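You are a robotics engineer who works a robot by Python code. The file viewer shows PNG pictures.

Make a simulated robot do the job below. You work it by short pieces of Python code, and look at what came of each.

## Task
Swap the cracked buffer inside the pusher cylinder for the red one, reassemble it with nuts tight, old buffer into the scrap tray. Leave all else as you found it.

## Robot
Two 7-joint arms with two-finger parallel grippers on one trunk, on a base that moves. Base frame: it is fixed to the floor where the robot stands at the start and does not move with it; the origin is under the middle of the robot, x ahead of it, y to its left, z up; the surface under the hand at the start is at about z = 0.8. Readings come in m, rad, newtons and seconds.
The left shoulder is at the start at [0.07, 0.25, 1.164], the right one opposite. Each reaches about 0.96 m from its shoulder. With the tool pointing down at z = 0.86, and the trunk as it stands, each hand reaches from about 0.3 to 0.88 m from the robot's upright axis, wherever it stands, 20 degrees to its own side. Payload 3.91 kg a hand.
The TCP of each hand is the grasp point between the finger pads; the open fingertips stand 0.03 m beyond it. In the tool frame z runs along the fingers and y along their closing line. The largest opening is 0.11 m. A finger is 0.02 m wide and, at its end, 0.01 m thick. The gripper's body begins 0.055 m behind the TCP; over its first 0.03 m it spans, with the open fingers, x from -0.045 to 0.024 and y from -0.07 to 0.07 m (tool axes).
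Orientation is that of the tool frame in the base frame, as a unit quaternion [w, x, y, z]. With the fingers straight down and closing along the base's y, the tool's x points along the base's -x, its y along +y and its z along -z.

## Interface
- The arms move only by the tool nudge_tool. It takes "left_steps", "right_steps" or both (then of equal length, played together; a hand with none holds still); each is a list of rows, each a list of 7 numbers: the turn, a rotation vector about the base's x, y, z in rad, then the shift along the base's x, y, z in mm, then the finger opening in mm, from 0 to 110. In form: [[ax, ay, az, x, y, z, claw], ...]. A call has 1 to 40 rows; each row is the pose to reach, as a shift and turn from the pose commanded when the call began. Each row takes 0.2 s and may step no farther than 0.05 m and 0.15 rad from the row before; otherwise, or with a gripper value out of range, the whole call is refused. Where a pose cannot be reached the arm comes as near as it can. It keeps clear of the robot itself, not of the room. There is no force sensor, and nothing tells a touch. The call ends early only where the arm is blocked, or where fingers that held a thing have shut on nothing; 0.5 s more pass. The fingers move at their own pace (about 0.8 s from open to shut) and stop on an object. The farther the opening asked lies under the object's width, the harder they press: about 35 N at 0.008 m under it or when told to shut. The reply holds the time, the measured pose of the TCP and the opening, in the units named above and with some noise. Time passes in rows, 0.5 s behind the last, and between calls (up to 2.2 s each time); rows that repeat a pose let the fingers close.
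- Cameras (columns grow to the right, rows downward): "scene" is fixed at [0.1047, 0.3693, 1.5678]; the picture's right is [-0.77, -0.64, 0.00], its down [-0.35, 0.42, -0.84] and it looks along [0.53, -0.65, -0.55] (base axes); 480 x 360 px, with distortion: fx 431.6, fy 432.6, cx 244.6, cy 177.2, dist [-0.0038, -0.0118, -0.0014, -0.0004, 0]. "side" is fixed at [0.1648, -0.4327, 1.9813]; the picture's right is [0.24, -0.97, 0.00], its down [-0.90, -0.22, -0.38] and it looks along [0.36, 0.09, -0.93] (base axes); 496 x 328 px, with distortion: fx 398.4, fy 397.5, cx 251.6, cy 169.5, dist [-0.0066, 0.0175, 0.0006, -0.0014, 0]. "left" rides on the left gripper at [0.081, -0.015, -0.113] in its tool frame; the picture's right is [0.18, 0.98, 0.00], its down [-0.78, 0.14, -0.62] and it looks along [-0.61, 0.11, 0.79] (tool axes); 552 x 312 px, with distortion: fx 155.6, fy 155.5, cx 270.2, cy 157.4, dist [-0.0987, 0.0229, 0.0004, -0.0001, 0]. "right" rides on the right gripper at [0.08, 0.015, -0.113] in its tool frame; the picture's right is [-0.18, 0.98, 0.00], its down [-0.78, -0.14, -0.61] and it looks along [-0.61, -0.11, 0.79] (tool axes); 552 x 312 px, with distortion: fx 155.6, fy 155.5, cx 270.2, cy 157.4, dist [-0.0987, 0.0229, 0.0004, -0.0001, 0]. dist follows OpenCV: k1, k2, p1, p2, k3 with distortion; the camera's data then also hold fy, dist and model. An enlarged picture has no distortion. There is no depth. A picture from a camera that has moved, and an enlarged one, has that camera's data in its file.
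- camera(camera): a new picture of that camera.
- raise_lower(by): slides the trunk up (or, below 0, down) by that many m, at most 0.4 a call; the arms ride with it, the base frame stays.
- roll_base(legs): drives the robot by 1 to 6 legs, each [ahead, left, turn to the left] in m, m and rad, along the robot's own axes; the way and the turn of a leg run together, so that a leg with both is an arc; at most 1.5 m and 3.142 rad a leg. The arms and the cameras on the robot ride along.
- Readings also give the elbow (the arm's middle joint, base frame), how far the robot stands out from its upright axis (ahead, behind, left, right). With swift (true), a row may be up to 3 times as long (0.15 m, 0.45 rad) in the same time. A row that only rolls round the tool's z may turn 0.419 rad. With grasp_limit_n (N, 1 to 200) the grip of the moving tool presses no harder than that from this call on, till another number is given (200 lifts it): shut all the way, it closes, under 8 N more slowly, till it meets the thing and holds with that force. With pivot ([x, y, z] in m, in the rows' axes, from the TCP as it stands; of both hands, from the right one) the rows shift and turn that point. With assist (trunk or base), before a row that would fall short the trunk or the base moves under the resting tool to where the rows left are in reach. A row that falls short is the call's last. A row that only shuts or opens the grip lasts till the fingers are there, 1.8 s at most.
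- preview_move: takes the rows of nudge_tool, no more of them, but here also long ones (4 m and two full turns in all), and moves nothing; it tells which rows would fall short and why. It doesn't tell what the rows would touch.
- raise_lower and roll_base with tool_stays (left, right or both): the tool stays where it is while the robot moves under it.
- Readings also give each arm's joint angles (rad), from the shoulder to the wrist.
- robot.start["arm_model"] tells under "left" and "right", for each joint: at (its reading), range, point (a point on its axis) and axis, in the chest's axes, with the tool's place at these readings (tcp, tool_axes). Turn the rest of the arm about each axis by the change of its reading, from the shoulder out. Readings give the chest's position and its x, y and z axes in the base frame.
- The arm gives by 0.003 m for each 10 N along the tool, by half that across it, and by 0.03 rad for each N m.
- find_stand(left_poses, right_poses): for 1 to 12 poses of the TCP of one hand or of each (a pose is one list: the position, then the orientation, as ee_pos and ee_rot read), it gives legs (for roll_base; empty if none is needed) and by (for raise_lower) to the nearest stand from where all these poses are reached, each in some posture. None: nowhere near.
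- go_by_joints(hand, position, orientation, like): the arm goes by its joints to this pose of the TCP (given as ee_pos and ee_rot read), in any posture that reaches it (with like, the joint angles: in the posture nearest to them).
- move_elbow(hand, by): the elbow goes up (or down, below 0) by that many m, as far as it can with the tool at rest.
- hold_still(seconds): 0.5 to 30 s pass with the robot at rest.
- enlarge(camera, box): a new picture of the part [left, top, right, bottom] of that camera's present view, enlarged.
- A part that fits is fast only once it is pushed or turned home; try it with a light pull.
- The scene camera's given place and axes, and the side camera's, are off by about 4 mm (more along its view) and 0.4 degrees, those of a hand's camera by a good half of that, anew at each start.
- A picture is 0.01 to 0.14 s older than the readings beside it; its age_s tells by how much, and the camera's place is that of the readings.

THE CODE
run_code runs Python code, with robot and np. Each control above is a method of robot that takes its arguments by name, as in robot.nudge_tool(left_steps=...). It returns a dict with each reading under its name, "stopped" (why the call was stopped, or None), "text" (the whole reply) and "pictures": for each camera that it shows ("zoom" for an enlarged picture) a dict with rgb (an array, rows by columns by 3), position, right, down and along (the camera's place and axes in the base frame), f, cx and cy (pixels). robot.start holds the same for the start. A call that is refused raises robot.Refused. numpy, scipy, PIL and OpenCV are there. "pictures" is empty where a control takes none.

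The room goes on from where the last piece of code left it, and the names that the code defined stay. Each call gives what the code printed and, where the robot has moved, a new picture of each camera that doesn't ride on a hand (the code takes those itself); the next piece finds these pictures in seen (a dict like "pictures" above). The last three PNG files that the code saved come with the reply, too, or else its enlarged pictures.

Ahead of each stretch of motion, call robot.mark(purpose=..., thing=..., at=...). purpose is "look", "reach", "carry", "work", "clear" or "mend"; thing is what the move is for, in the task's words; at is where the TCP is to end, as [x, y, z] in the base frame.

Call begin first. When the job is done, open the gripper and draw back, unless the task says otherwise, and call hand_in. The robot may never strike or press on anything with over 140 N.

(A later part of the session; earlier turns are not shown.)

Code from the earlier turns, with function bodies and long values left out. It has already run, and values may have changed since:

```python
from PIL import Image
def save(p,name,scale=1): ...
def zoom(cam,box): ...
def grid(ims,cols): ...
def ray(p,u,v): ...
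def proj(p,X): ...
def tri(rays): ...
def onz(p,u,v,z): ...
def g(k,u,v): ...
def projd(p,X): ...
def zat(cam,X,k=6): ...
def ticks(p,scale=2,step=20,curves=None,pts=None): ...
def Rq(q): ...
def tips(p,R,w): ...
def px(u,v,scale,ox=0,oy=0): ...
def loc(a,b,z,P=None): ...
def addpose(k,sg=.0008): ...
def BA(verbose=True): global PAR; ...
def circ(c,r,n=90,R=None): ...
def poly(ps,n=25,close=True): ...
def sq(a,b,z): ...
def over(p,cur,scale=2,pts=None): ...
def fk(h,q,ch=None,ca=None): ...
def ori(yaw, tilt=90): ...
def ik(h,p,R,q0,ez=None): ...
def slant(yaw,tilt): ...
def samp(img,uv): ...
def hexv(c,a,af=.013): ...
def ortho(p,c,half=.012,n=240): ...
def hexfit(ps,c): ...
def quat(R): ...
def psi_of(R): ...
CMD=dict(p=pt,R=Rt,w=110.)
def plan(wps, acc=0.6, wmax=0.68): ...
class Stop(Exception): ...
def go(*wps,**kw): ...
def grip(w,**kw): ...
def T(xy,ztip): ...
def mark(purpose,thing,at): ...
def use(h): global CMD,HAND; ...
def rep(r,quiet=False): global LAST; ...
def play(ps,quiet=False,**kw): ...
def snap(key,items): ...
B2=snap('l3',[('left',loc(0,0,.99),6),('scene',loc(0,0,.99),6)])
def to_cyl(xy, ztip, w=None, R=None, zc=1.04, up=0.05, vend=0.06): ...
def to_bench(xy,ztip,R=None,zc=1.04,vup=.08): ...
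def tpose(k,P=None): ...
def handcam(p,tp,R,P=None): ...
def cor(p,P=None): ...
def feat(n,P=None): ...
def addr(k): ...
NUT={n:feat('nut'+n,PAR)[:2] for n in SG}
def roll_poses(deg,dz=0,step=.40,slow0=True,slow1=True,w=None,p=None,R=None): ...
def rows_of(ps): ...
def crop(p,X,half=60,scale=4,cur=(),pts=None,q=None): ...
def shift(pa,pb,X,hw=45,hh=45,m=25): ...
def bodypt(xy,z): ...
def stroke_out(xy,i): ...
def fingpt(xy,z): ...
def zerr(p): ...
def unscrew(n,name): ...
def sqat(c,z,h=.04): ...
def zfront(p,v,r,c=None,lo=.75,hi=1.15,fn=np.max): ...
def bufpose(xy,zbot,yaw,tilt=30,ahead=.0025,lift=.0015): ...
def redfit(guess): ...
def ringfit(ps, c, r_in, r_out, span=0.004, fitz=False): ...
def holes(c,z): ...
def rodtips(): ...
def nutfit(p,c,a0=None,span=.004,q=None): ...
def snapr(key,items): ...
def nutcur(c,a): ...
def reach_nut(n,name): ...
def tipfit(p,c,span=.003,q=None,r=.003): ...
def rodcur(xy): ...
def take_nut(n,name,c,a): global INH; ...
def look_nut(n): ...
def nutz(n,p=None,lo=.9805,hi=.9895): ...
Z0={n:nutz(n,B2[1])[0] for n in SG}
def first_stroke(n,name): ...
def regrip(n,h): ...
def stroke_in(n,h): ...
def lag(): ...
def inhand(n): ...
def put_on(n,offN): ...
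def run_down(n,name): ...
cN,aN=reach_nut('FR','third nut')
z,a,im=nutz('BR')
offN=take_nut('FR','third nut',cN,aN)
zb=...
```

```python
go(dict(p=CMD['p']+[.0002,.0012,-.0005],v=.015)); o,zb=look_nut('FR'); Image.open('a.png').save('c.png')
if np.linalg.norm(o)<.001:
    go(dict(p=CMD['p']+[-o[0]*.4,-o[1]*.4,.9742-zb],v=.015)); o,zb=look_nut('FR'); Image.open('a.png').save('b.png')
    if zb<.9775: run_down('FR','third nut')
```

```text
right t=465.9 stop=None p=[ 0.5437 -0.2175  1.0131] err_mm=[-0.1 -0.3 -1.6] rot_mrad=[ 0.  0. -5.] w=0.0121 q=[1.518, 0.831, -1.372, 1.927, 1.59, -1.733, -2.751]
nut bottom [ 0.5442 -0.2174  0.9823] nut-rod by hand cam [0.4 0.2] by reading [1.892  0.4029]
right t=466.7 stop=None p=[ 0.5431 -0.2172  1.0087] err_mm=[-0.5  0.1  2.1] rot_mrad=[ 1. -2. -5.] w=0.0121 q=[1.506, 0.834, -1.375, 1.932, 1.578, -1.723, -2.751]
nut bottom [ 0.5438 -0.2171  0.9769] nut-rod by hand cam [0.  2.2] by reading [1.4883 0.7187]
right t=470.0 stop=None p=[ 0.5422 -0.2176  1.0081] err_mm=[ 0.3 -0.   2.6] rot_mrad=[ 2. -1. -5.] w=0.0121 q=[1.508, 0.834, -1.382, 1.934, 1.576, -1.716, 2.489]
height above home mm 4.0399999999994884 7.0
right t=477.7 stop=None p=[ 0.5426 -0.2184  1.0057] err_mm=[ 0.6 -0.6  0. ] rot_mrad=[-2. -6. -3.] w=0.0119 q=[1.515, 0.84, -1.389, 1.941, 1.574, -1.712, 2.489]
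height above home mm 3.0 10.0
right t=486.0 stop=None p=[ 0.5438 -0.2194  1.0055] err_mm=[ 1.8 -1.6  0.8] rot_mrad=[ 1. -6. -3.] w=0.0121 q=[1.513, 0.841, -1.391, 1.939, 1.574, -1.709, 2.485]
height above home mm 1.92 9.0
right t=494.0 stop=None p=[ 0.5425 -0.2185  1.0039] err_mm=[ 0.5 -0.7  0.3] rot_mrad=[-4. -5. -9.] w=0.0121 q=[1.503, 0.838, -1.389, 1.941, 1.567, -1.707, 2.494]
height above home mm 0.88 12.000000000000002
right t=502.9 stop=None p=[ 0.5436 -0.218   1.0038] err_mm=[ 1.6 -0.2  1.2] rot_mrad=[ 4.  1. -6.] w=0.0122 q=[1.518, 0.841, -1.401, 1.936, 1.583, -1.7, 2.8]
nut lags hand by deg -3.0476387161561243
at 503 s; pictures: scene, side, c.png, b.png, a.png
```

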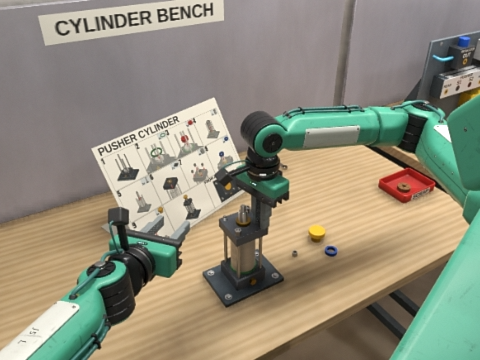

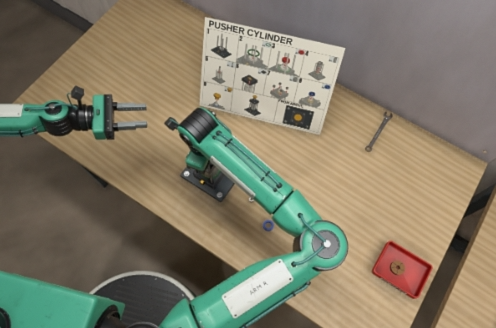

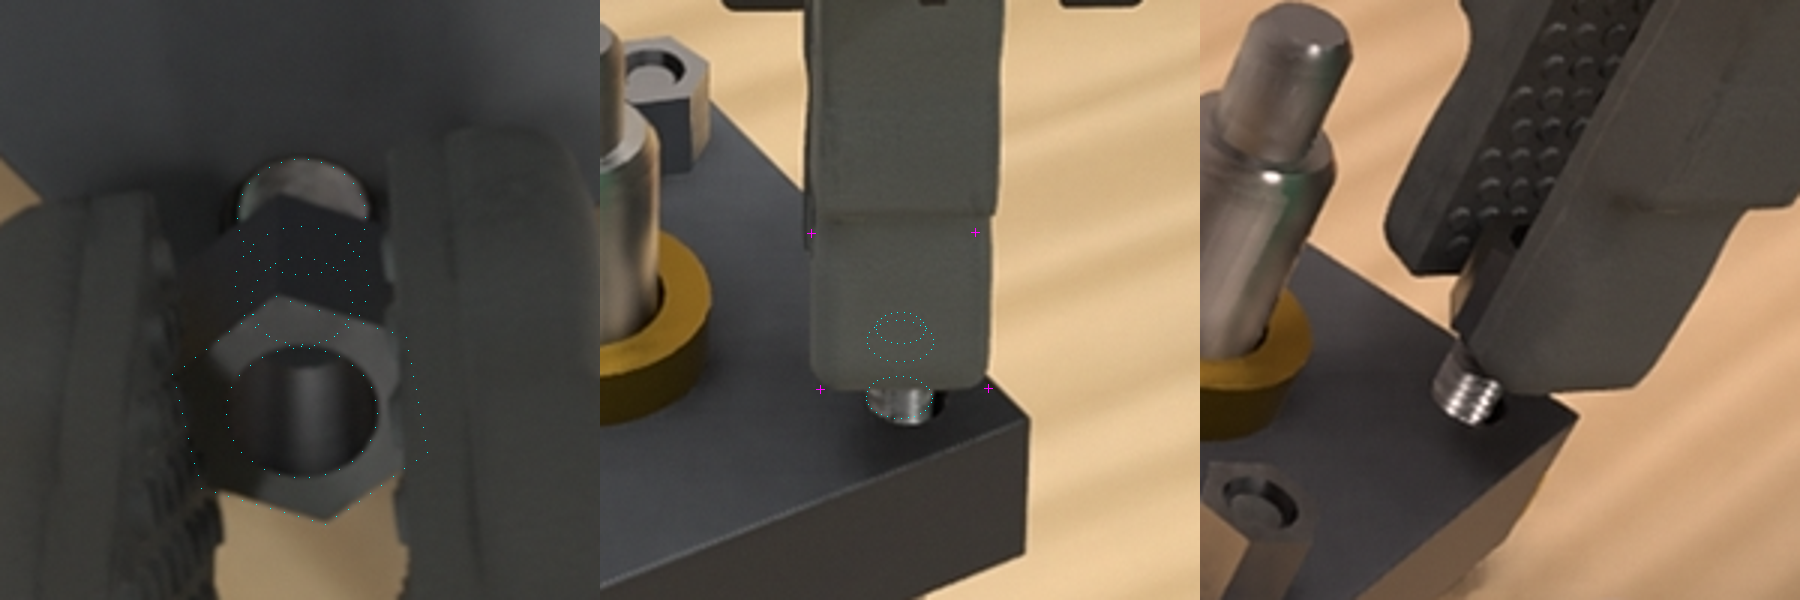

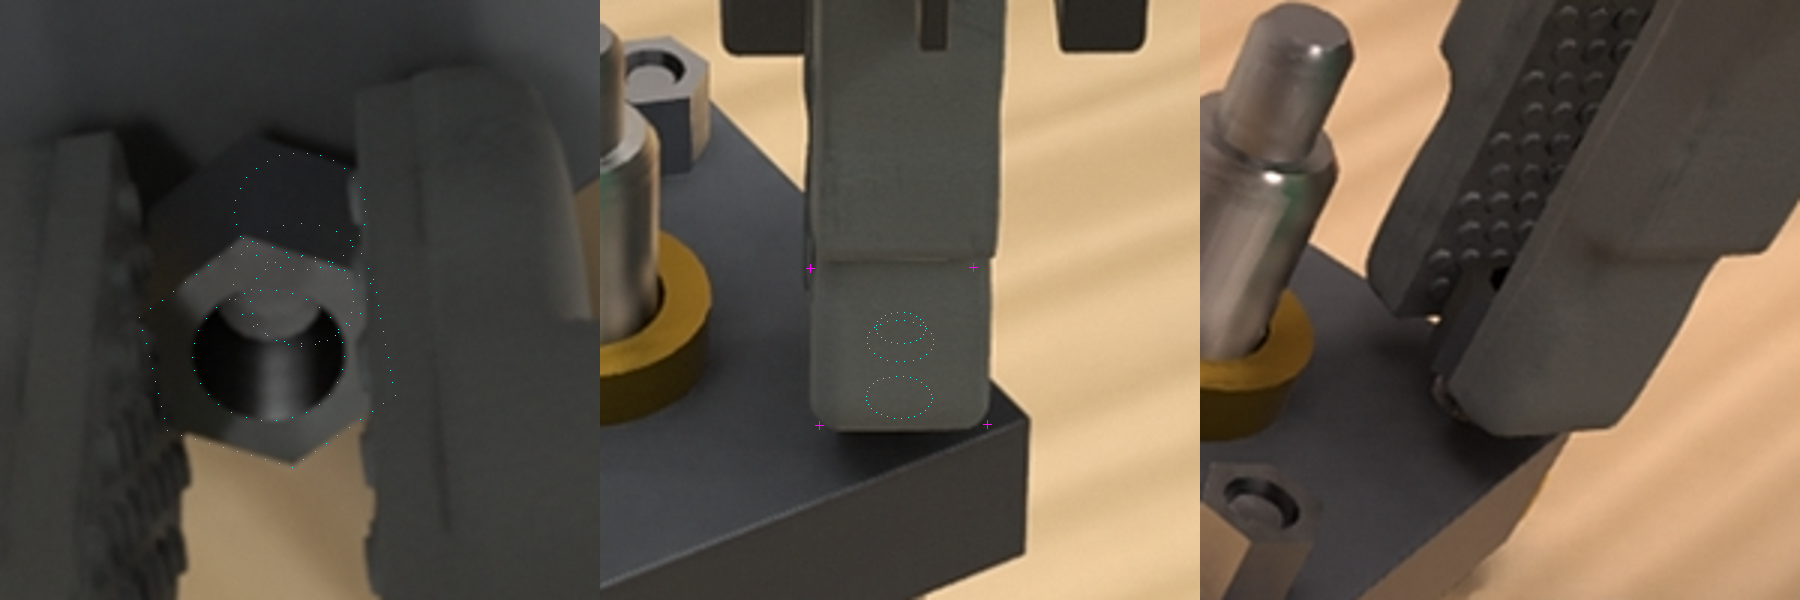

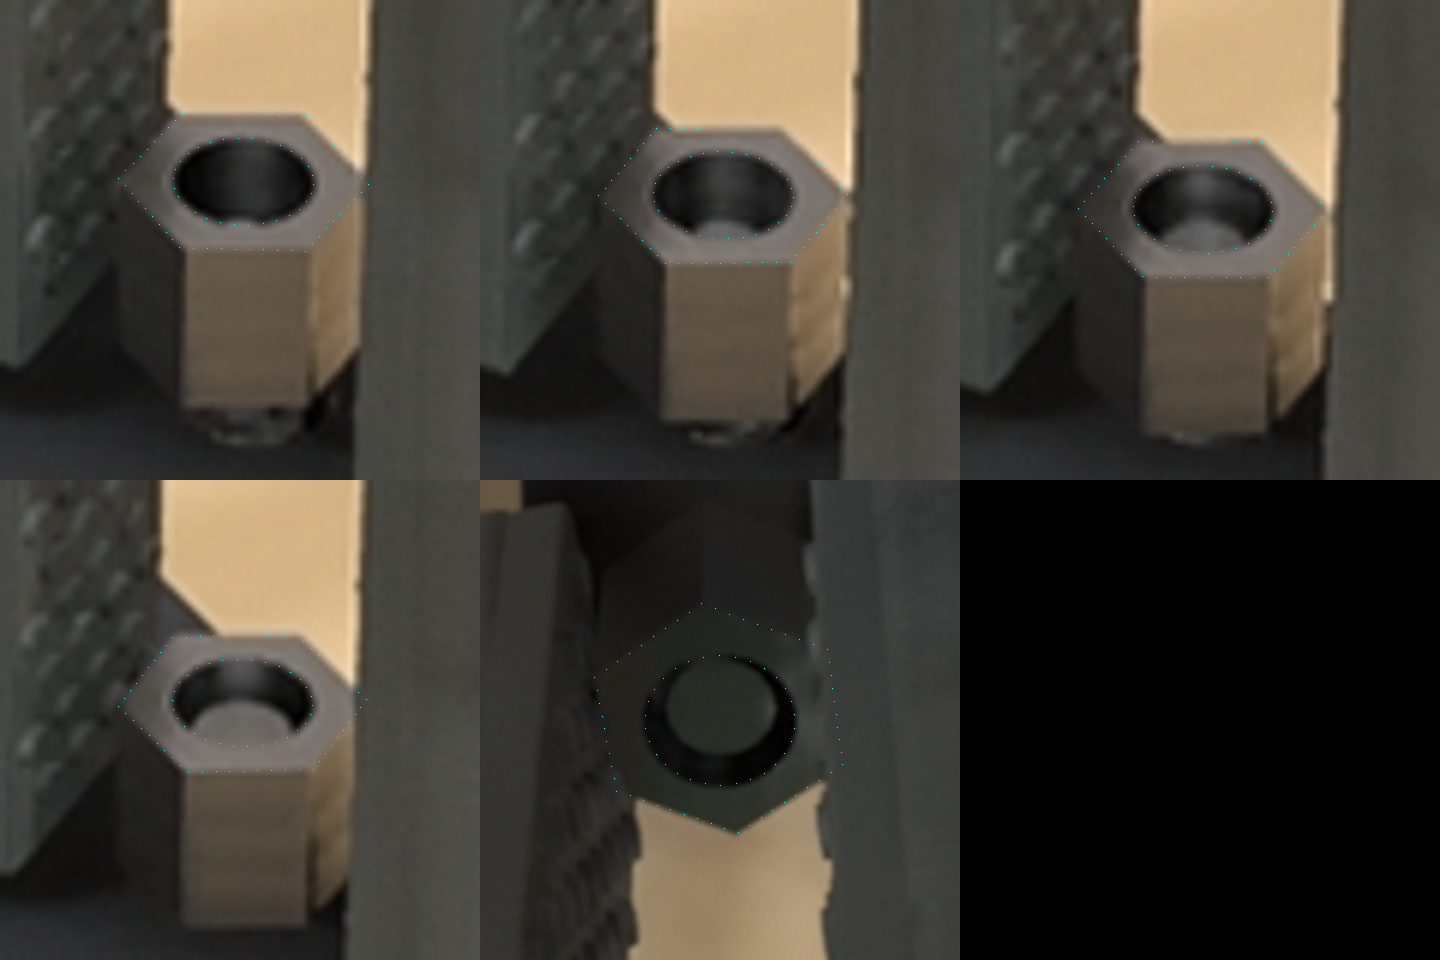

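```python
ims=[inhand('FR')[1]]
play(roll_poses(-8)); d,im=inhand('FR'); print('lag',d); ims.append(im)
save(np.clip(grid(ims,2).astype(float)*2.2,0,255).astype(np.uint8),'a.png')
```

```text
right t=503.5 stop=None p=[ 0.5414 -0.2191  1.0033] err_mm=[-0.6 -1.3  0.7] rot_mrad=[ 5. -4.  5.] w=0.0123 q=[1.515, 0.843, -1.398, 1.939, 1.58, -1.698, 2.929]
lag 3.1479142793027015
at 503 s; pictures: scene, side, a.png
```

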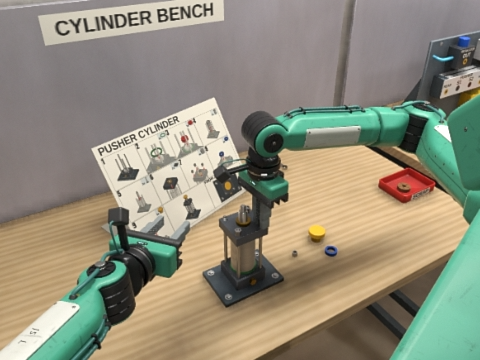

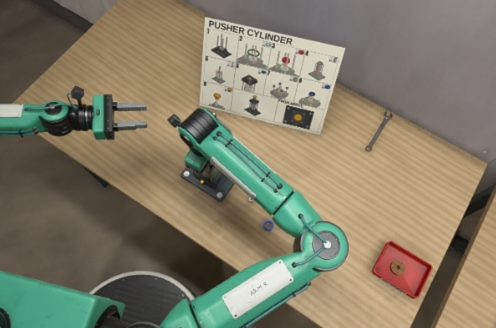

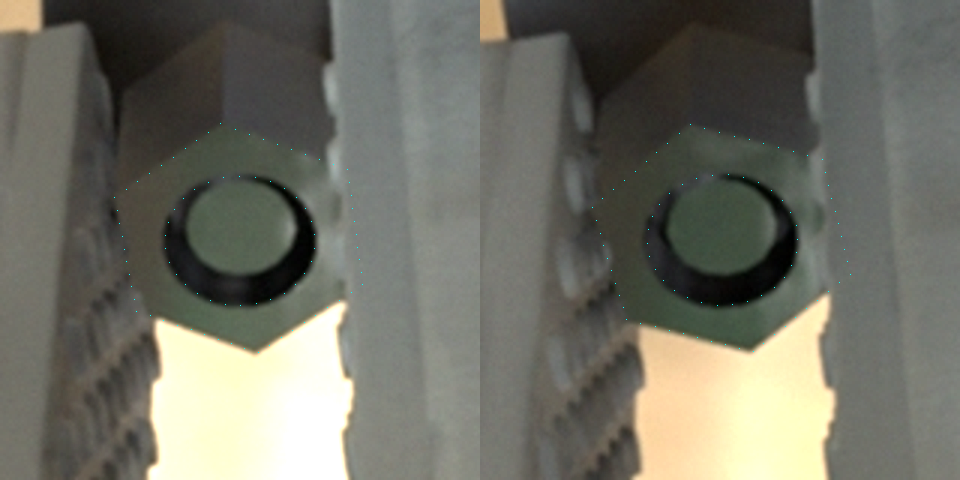

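```python
mark('clear','third nut',T(NUT['FR'],1.03)); grip(22)
cN,aN=reach_nut('BL','fourth nut')
def avgpic(cam,X,k=6,n=6):
    ps=[zat(cam,X,k) for _ in range(n)]; p=dict(ps[0]); p['rgb']=np.mean([q['rgb'] for q in ps],0).round().astype(np.uint8); return p
E1=avgpic('scene',loc(0,0,.99)); ims=[]
for p in (B2[1],E1):
    for n in ('FL','FR','BR'):
        z,a,im=nutz(n,p); print(n,round((z-Z0[n])*1000,2),a); ims.append(crop(p,[*NUT[n],.978],40,7))
save(grid(ims,3),'a.png')
save(grid([over(p,[],2) for p in (B2[1],E1)],2),'b.png')
```

```text
right t=504.0 stop=None p=[ 0.541  -0.2178  1.0033] err_mm=[-1.  -0.   0.7] rot_mrad=[-1.  4. -0.] w=0.0226 q=[1.515, 0.838, -1.4, 1.936, 1.583, -1.705, 2.934]
right t=510.3 stop=None p=[ 0.5276 -0.347   0.8513] err_mm=[-0.3 -0.7  1.3] rot_mrad=[ 1.  6. -3.] w=0.0226 q=[1.257, 1.103, -1.485, 1.904, 1.374, -1.433, -0.419]
hand [ 0.527  -0.3454  0.8123] 160.4831006158514 40.979408264160156 scene [ 0.5274 -0.3443  0.8123] 166.8973832745961 12.215265274047852
FL 0.0 11.000000000000002
FR 0.0 11.000000000000002
BR 0.0 9.0
FL -0.12 3.0000000000000004
FR 0.0 -14.0
BR 0.04 23.0
at 510 s; pictures: scene, side, a.png, b.png
```

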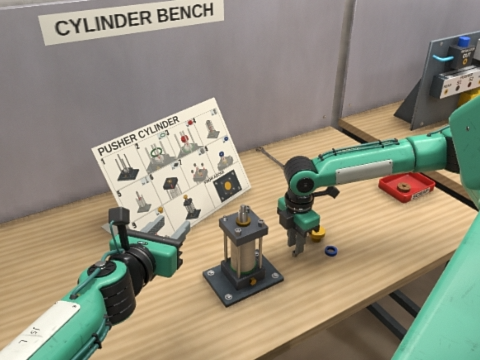

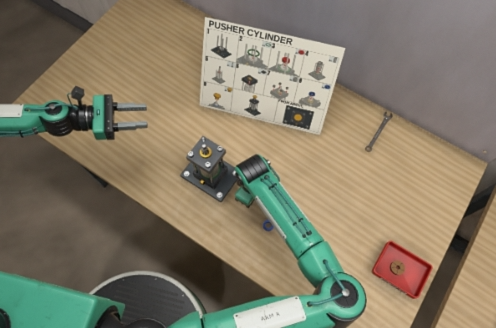

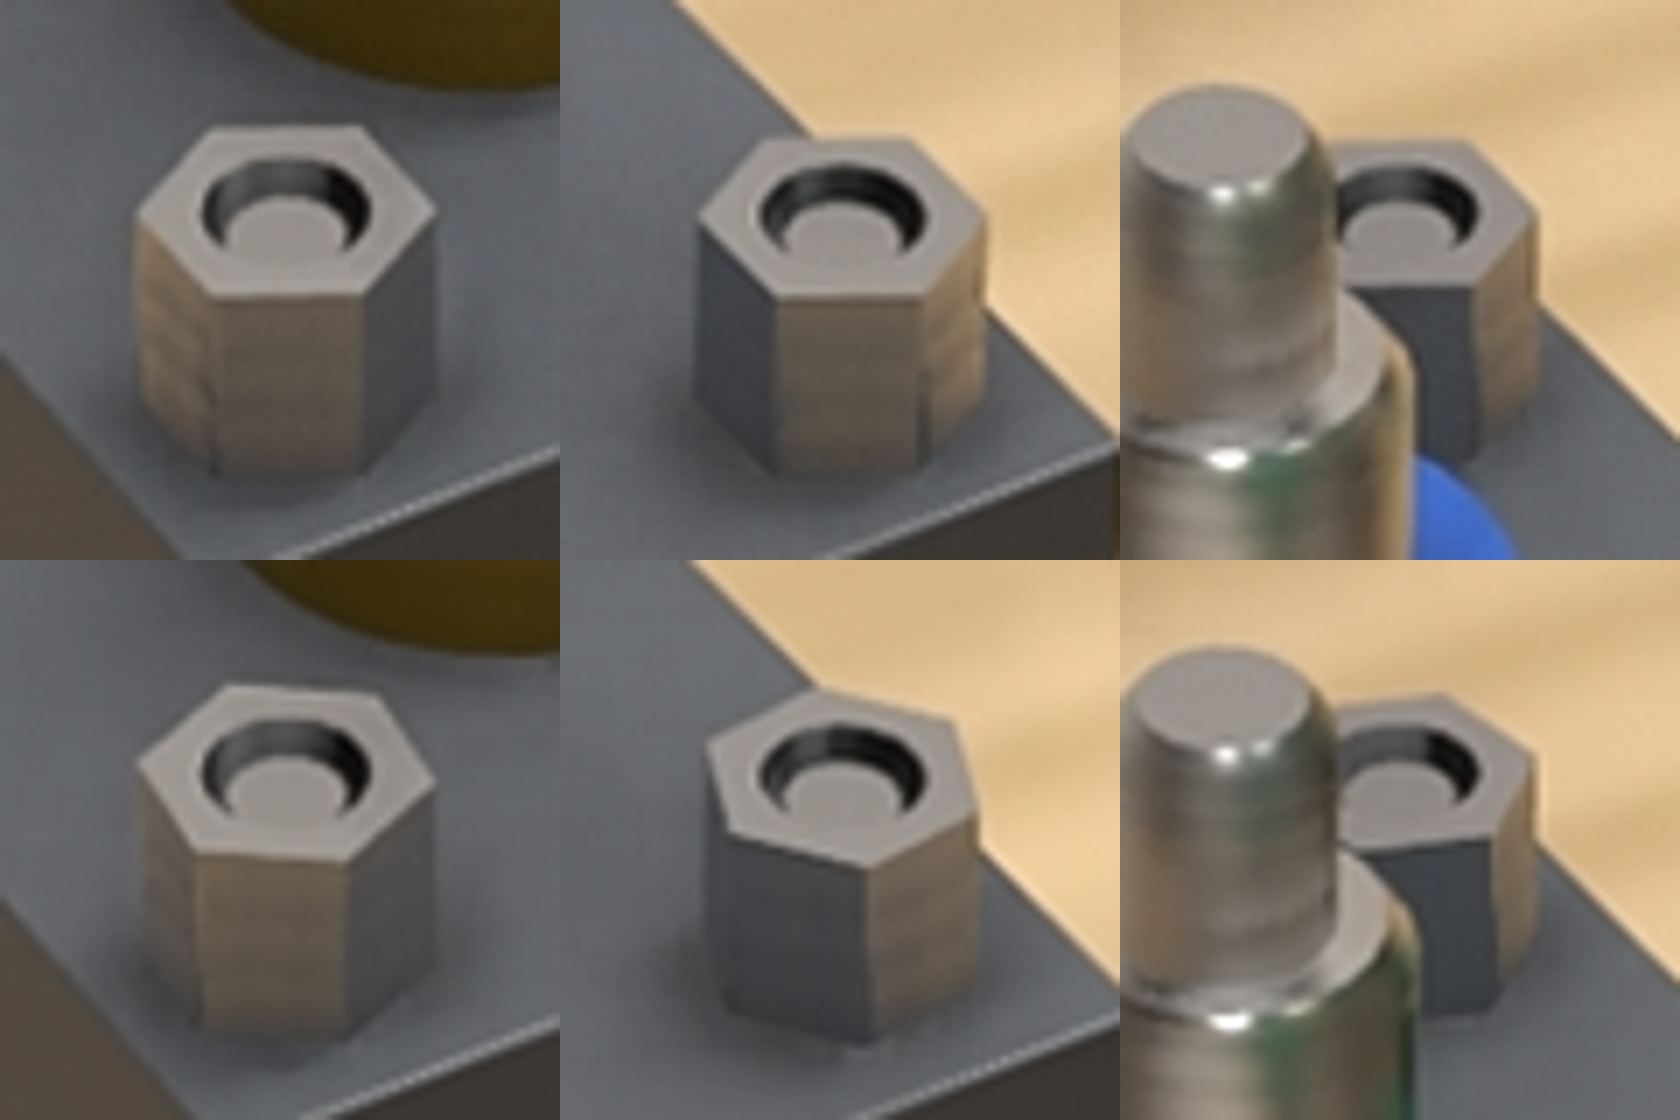

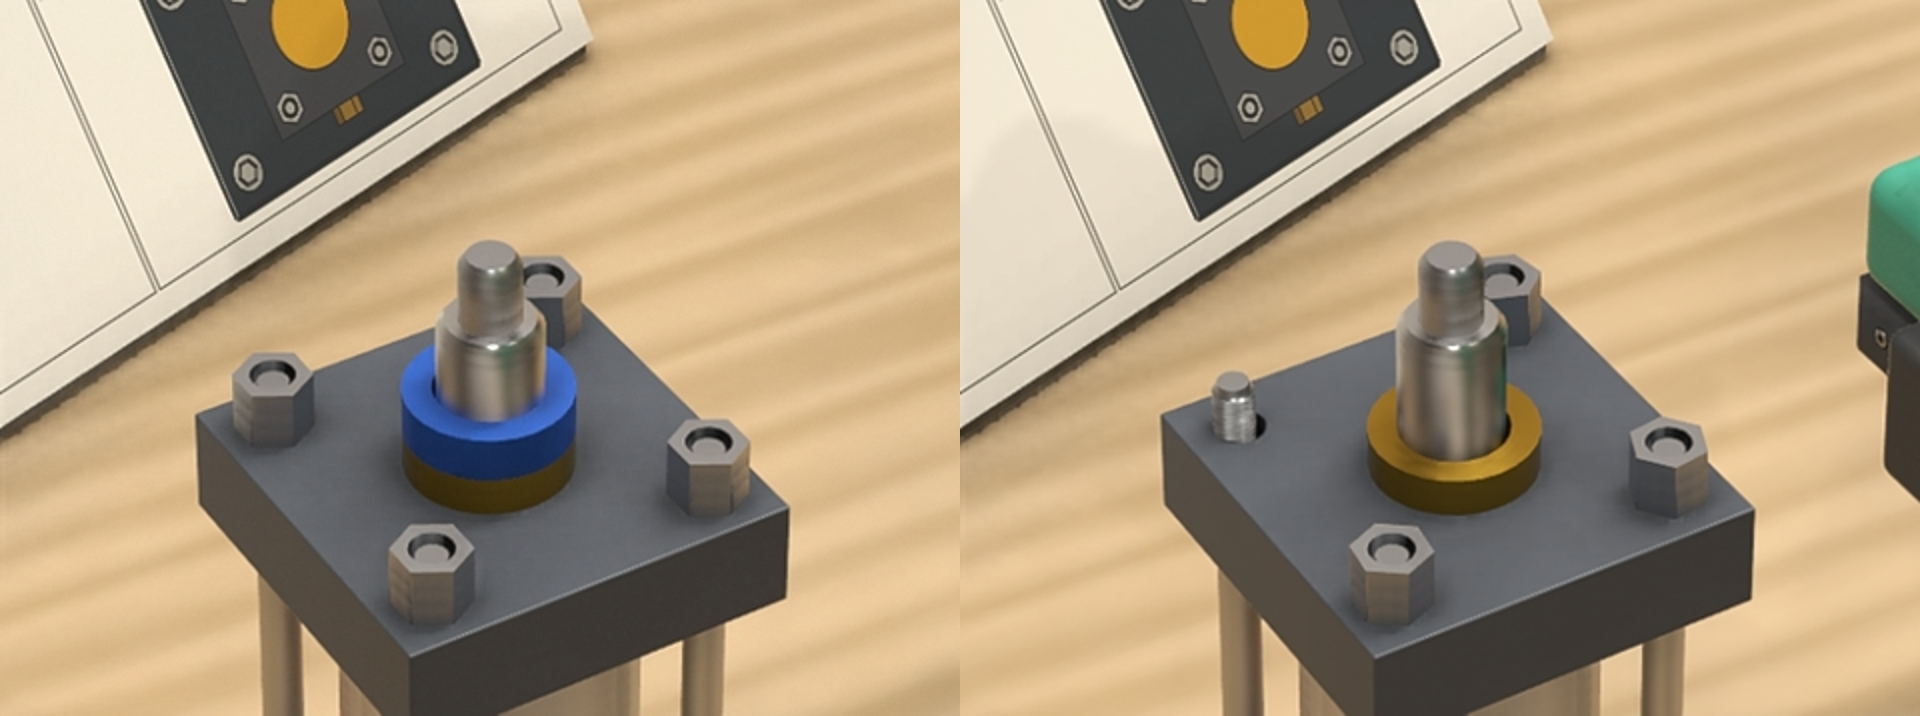

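```python
offN=take_nut('BL','fourth nut',cN,aN); Image.open('a.png').save('c.png')
if np.linalg.norm(offN[:2])<.0028:
    go(dict(p=T(CMD['p'][:2]-offN[:2]*.7,.9852),v=.035)); o,zb=look_nut('BL')
```

```text
right t=511.4 stop=None p=[ 0.5281 -0.3444  0.8329] err_mm=[ 1.3 -0.4 -0.4] rot_mrad=[-0.  7. -3.] w=0.0226 q=[1.229, 1.093, -1.496, 1.899, 1.347, -1.407, -0.408]
right t=511.9 stop=None p=[ 0.5284 -0.3441  0.8328] err_mm=[ 1.6 -0.1 -0.5] rot_mrad=[ 1.  6. -3.] w=0.0123 q=[1.229, 1.093, -1.496, 1.897, 1.349, -1.407, -0.41]
in hand mm [ 1.2023  0.168  20.8928]
right t=517.6 stop=None p=[ 0.6146 -0.1836  1.0367] err_mm=[-0.7 -0.4  0.7] rot_mrad=[-4.  0. -3.] w=0.0123 q=[1.6, 0.663, -1.431, 1.663, 1.604, -1.728, -2.841]
rod seen [ 0.6177 -0.1819  0.981 ] 7.612025 nut-rod mm [-1.0335 -0.791  22.5489]
right t=518.8 stop=None p=[ 0.6159 -0.1829  1.0151] err_mm=[-0.1 -0.3 -0.1] rot_mrad=[-4.  0. -3.] w=0.0123 q=[1.569, 0.665, -1.442, 1.67, 1.576, -1.702, -2.841]
nut bottom [ 0.6173 -0.1821  0.9826] nut-rod by hand cam [-0.4 -0.2] by reading [0.9843 0.4636]
at 519 s; pictures: scene, side, c.png, a.png
```

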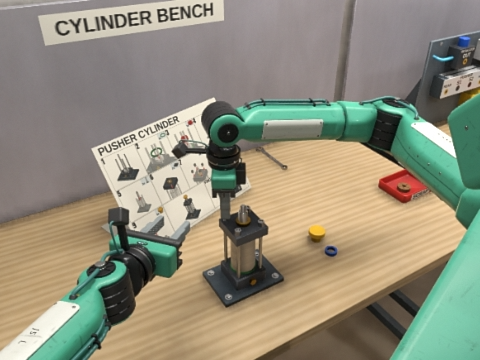

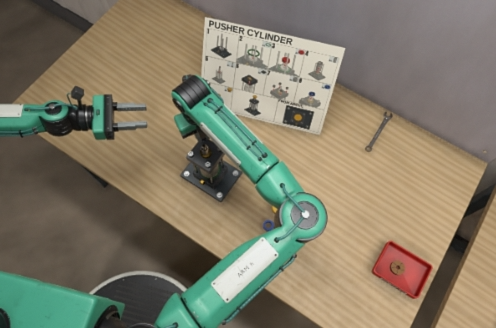

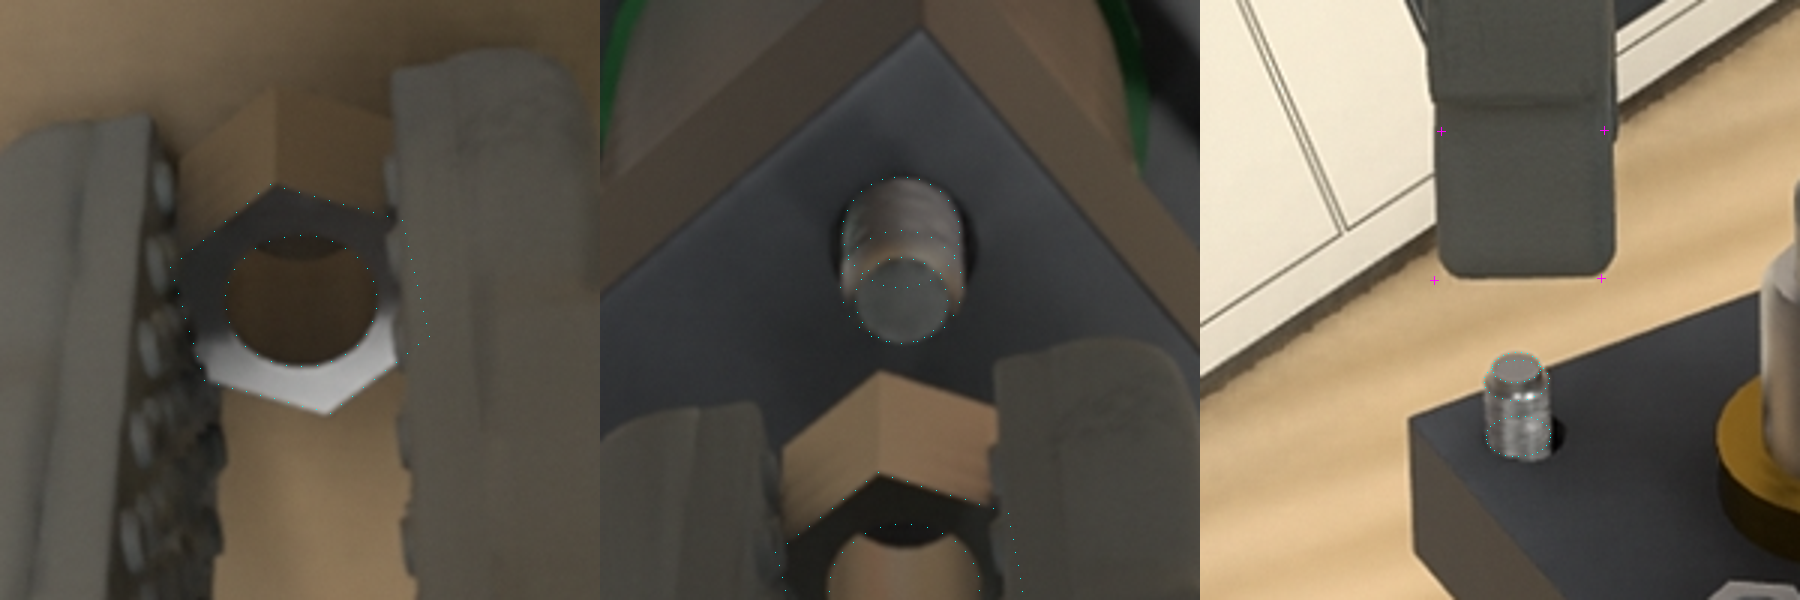

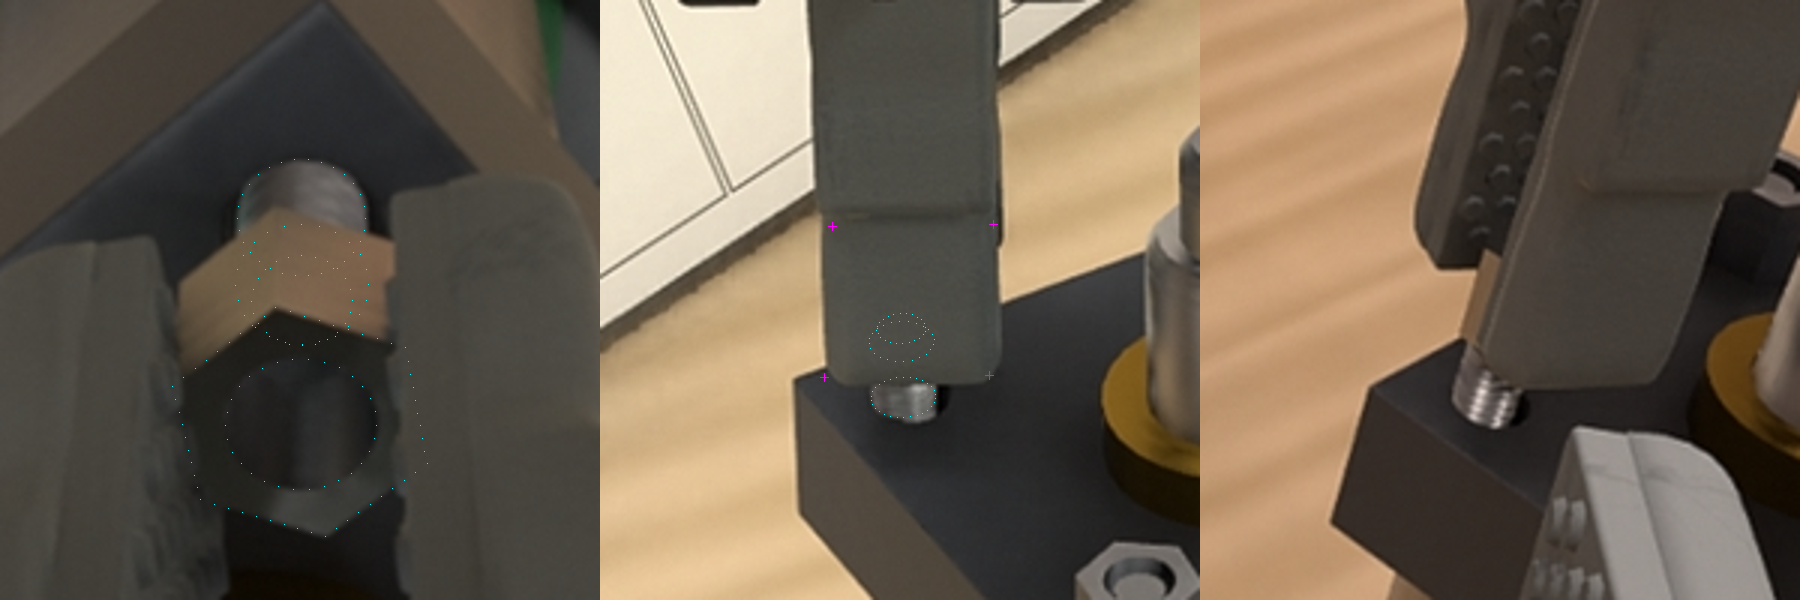

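```python
def run_down(n,name):
    h,im=first_stroke(n,name); ims=[im]
    if not .0035<h<.0044: save(grid(ims,4),'a.png'); print('check thread'); return
    for i in range(3):
        h2,im=stroke_in(n,h); ims.append(im)
        if not .0007<h-h2<.0014: save(grid(ims,4),'a.png'); print('check'); return
        h=h2
    regrip(n,h); a=roll_poses(-235,-.0008,w=0,slow1=False); play([(CMD['p'],CMD['R'],0)]+a+roll_poses(-40,-.0001,step=.13,slow0=False,slow1=False,w=0,p=a[-1][0],R=a[-1][1]))
    d,im=inhand(n); print('275: nut lags hand by deg',d); ims.append(im)
    for i in range(2):
        if abs(d)>8: break
        play(roll_poses(-24)); d,im=inhand(n); print(299+24*i,'nut lags hand by deg',d); ims.append(im)
    save(grid(ims,4),'a.png')
go(dict(p=CMD['p']+[-o[0]*.5,-o[1]*.5,.9742-zb],v=.015)); o,zb=look_nut('BL'); Image.open('a.png').save('b.png')
if zb<.9775: run_down('BL','fourth nut')
```

```text
right t=519.6 stop=None p=[ 0.6171 -0.1827  1.0094] err_mm=[ 0.9 -0.2  2.6] rot_mrad=[-7. -5. -5.] w=0.0123 q=[1.56, 0.665, -1.443, 1.672, 1.564, -1.691, -2.84]
nut bottom [ 0.6188 -0.1814  0.9768] nut-rod by hand cam [ 0.4 -0.6] by reading [2.4055 1.0962]
right t=523.1 stop=None p=[ 0.6163 -0.1828  1.0085] err_mm=[0.2 0.9 2.8] rot_mrad=[-4. -5.  4.] w=0.0123 q=[1.564, 0.668, -1.45, 1.672, 1.569, -1.684, 2.388]
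height above home mm 3.9999999999995595 11.000000000000002
right t=531.1 stop=None p=[ 0.6172 -0.1823  1.0066] err_mm=[1.2 0.2 0.9] rot_mrad=[-3. -3. -8.] w=0.0122 q=[1.566, 0.668, -1.454, 1.674, 1.569, -1.681, 2.402]
height above home mm 3.0 11.000000000000002
right t=539.1 stop=None p=[ 0.617  -0.1826  1.0046] err_mm=[ 1.  -0.1 -0.1] rot_mrad=[-6. -1. -9.] w=0.0119 q=[1.553, 0.665, -1.442, 1.67, 1.562, -1.689, 2.4]
height above home mm 1.92 11.000000000000002
right t=547.0 stop=None p=[ 0.6166 -0.1842  1.004 ] err_mm=[ 0.6 -1.7  0.4] rot_mrad=[-4. -5. -2.] w=0.0122 q=[1.548, 0.667, -1.442, 1.674, 1.557, -1.686, 2.393]
height above home mm 0.84 12.000000000000002
right t=555.3 stop=None p=[ 0.6163 -0.1812  1.003 ] err_mm=[0.3 1.3 0.4] rot_mrad=[-2. -4.  2.] w=0.0134 q=[1.56, 0.665, -1.454, 1.672, 1.567, -1.679, 1.953]
275: nut lags hand by deg 18.82498371447943
at 555 s; pictures: scene, side, b.png, a.png
```

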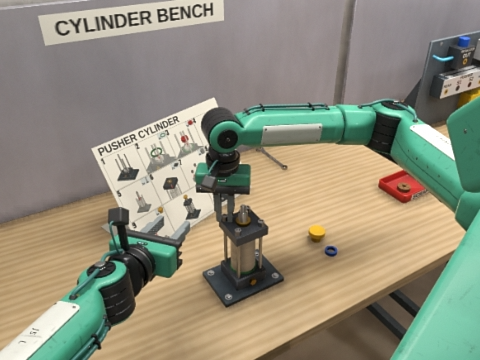

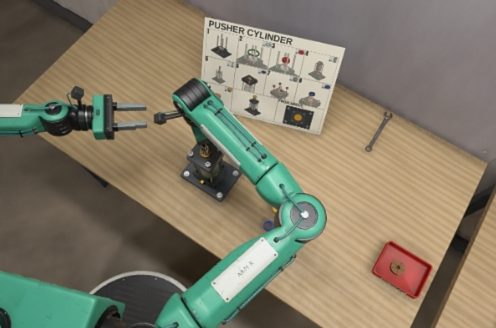

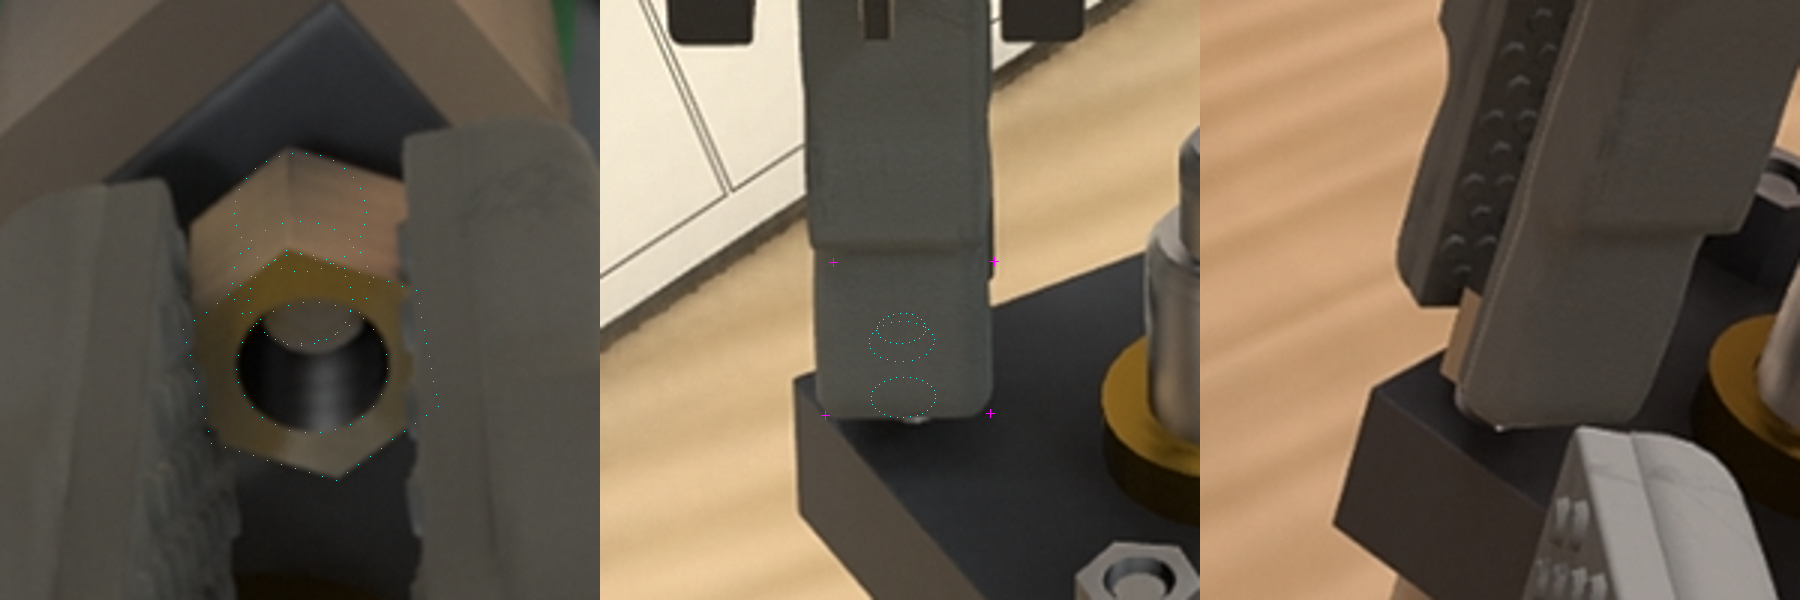

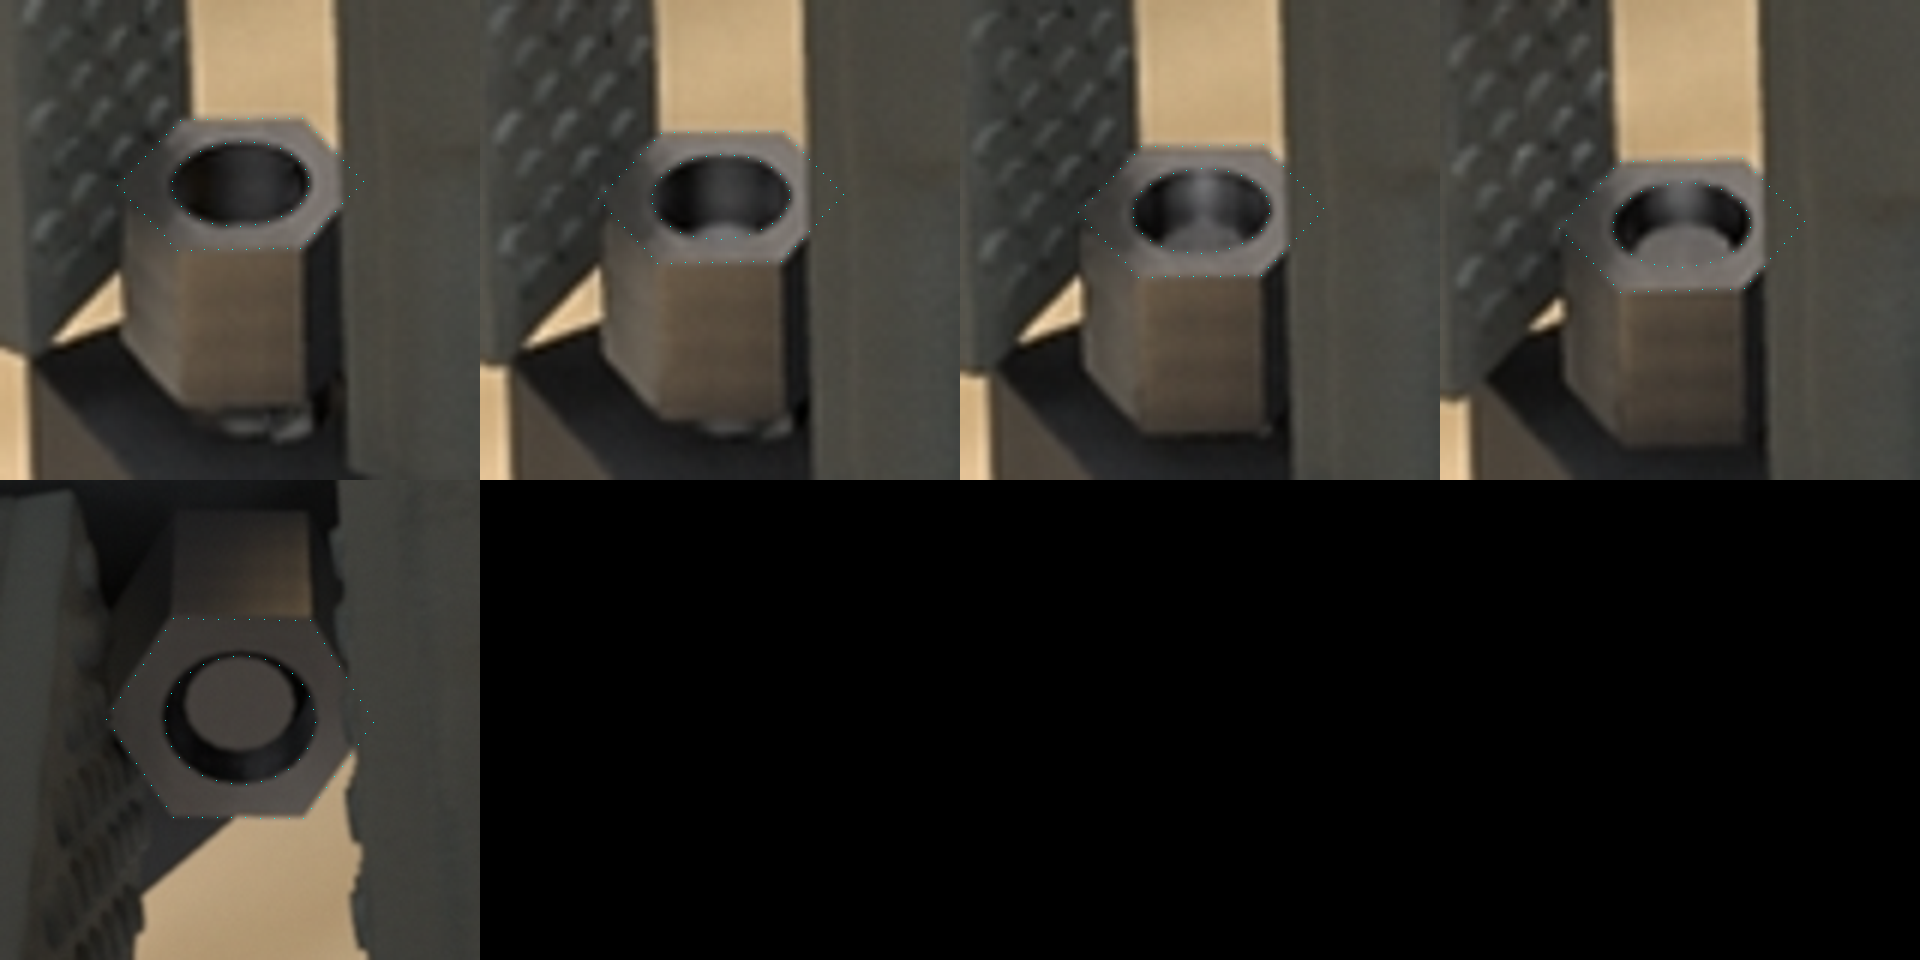

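```python
mark('clear','fourth nut',T(NUT['BL'],.995)); grip(21)
xy=NUT['BR']-[.0003,0]; mark('reach','second nut',T(xy,.9727))
go(dict(p=T(CMD['p'],.986),v=.06),dict(p=T(CMD['p'],.996),b=.008,v=.1),dict(p=T(loc(.042,0,0),.998),R=ori(-33),b=.015,v=.1),dict(p=T(xy,.996),R=ori(-10.5),b=.008,v=.1),dict(p=T(xy,.986),v=.06),dict(p=T(xy,.9727),v=.04))
d0,im0=inhand('BR'); print('before',d0)
mark('work','second nut',T(xy,.9727))
play([(CMD['p'],CMD['R'],0)]+roll_poses(-28,0,step=.12,slow0=False,slow1=False,w=0))
d,im=inhand('BR'); print('after: lag',d,'nut turned',28+d0-d); save(grid([im0,im],2),'a.png')
```

```text
right t=555.9 stop=None p=[ 0.6159 -0.1812  1.0031] err_mm=[-0.1  1.3  0.5] rot_mrad=[ 1. -3.  2.] w=0.0204 q=[1.56, 0.665, -1.454, 1.672, 1.569, -1.681, 1.953]
right t=558.4 stop=None p=[ 0.5956 -0.2373  1.0028] err_mm=[-1.  -0.1  0.1] rot_mrad=[ 4. -0. -1.] w=0.0204 q=[1.534, 0.805, -1.426, 1.758, 1.567, -1.686, 1.134]
before 1.0129722006334954
right t=560.2 stop=None p=[ 0.5963 -0.2371  1.003 ] err_mm=[-0.3  0.1  0.3] rot_mrad=[ 1.  2. 12.] w=0.0121 q=[1.536, 0.803, -1.429, 1.759, 1.566, -1.688, 1.613]
after: lag 6.263057768329298 nut turned 22.749914432304198
at 560 s; pictures: scene, side, a.png
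```

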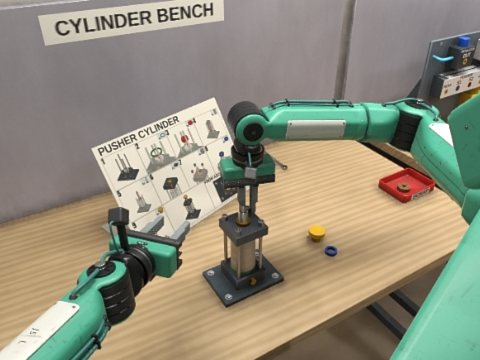

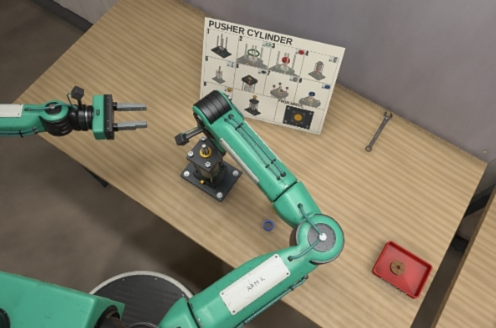

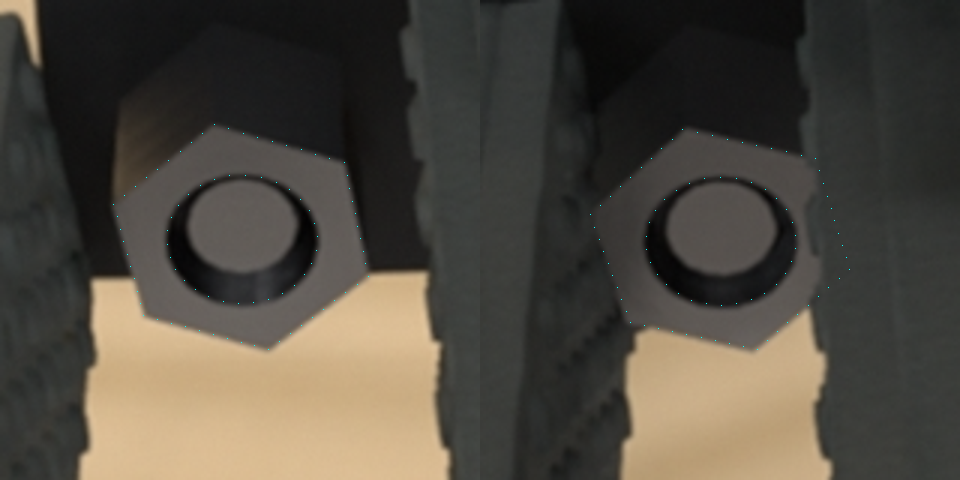

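```python
ims=[]
for i in range(4):
    d0=d; play(roll_poses(-14)); d,im=inhand('BR'); ims.append(im); print('lag',d,'nut turned',14+d0-d)
    if 14+d0-d<4: break
save(grid(ims,4),'a.png')
```

```text
right t=561.0 stop=None p=[ 0.5971 -0.2366  1.0036] err_mm=[0.5 0.6 0.9] rot_mrad=[4. 3. 3.] w=0.0134 q=[1.529, 0.803, -1.419, 1.756, 1.566, -1.691, 1.862]
lag 15.818121807247477 nut turned 4.4449359610818195
right t=561.7 stop=None p=[ 0.5974 -0.2363  1.0037] err_mm=[0.8 0.9 1. ] rot_mrad=[-1. -4.  1.] w=0.0138 q=[1.548, 0.803, -1.442, 1.756, 1.573, -1.681, 2.112]
lag -30.242207987770136 nut turned 60.060329795017616
right t=562.4 stop=None p=[ 0.5974 -0.2359  1.0044] err_mm=[0.8 1.3 1.7] rot_mrad=[ 3. -3. -0.] w=0.0132 q=[1.543, 0.803, -1.433, 1.756, 1.569, -1.682, 2.356]
lag -14.976750247861977 nut turned -1.2654577399081592
at 562 s; pictures: scene, side, a.png
```

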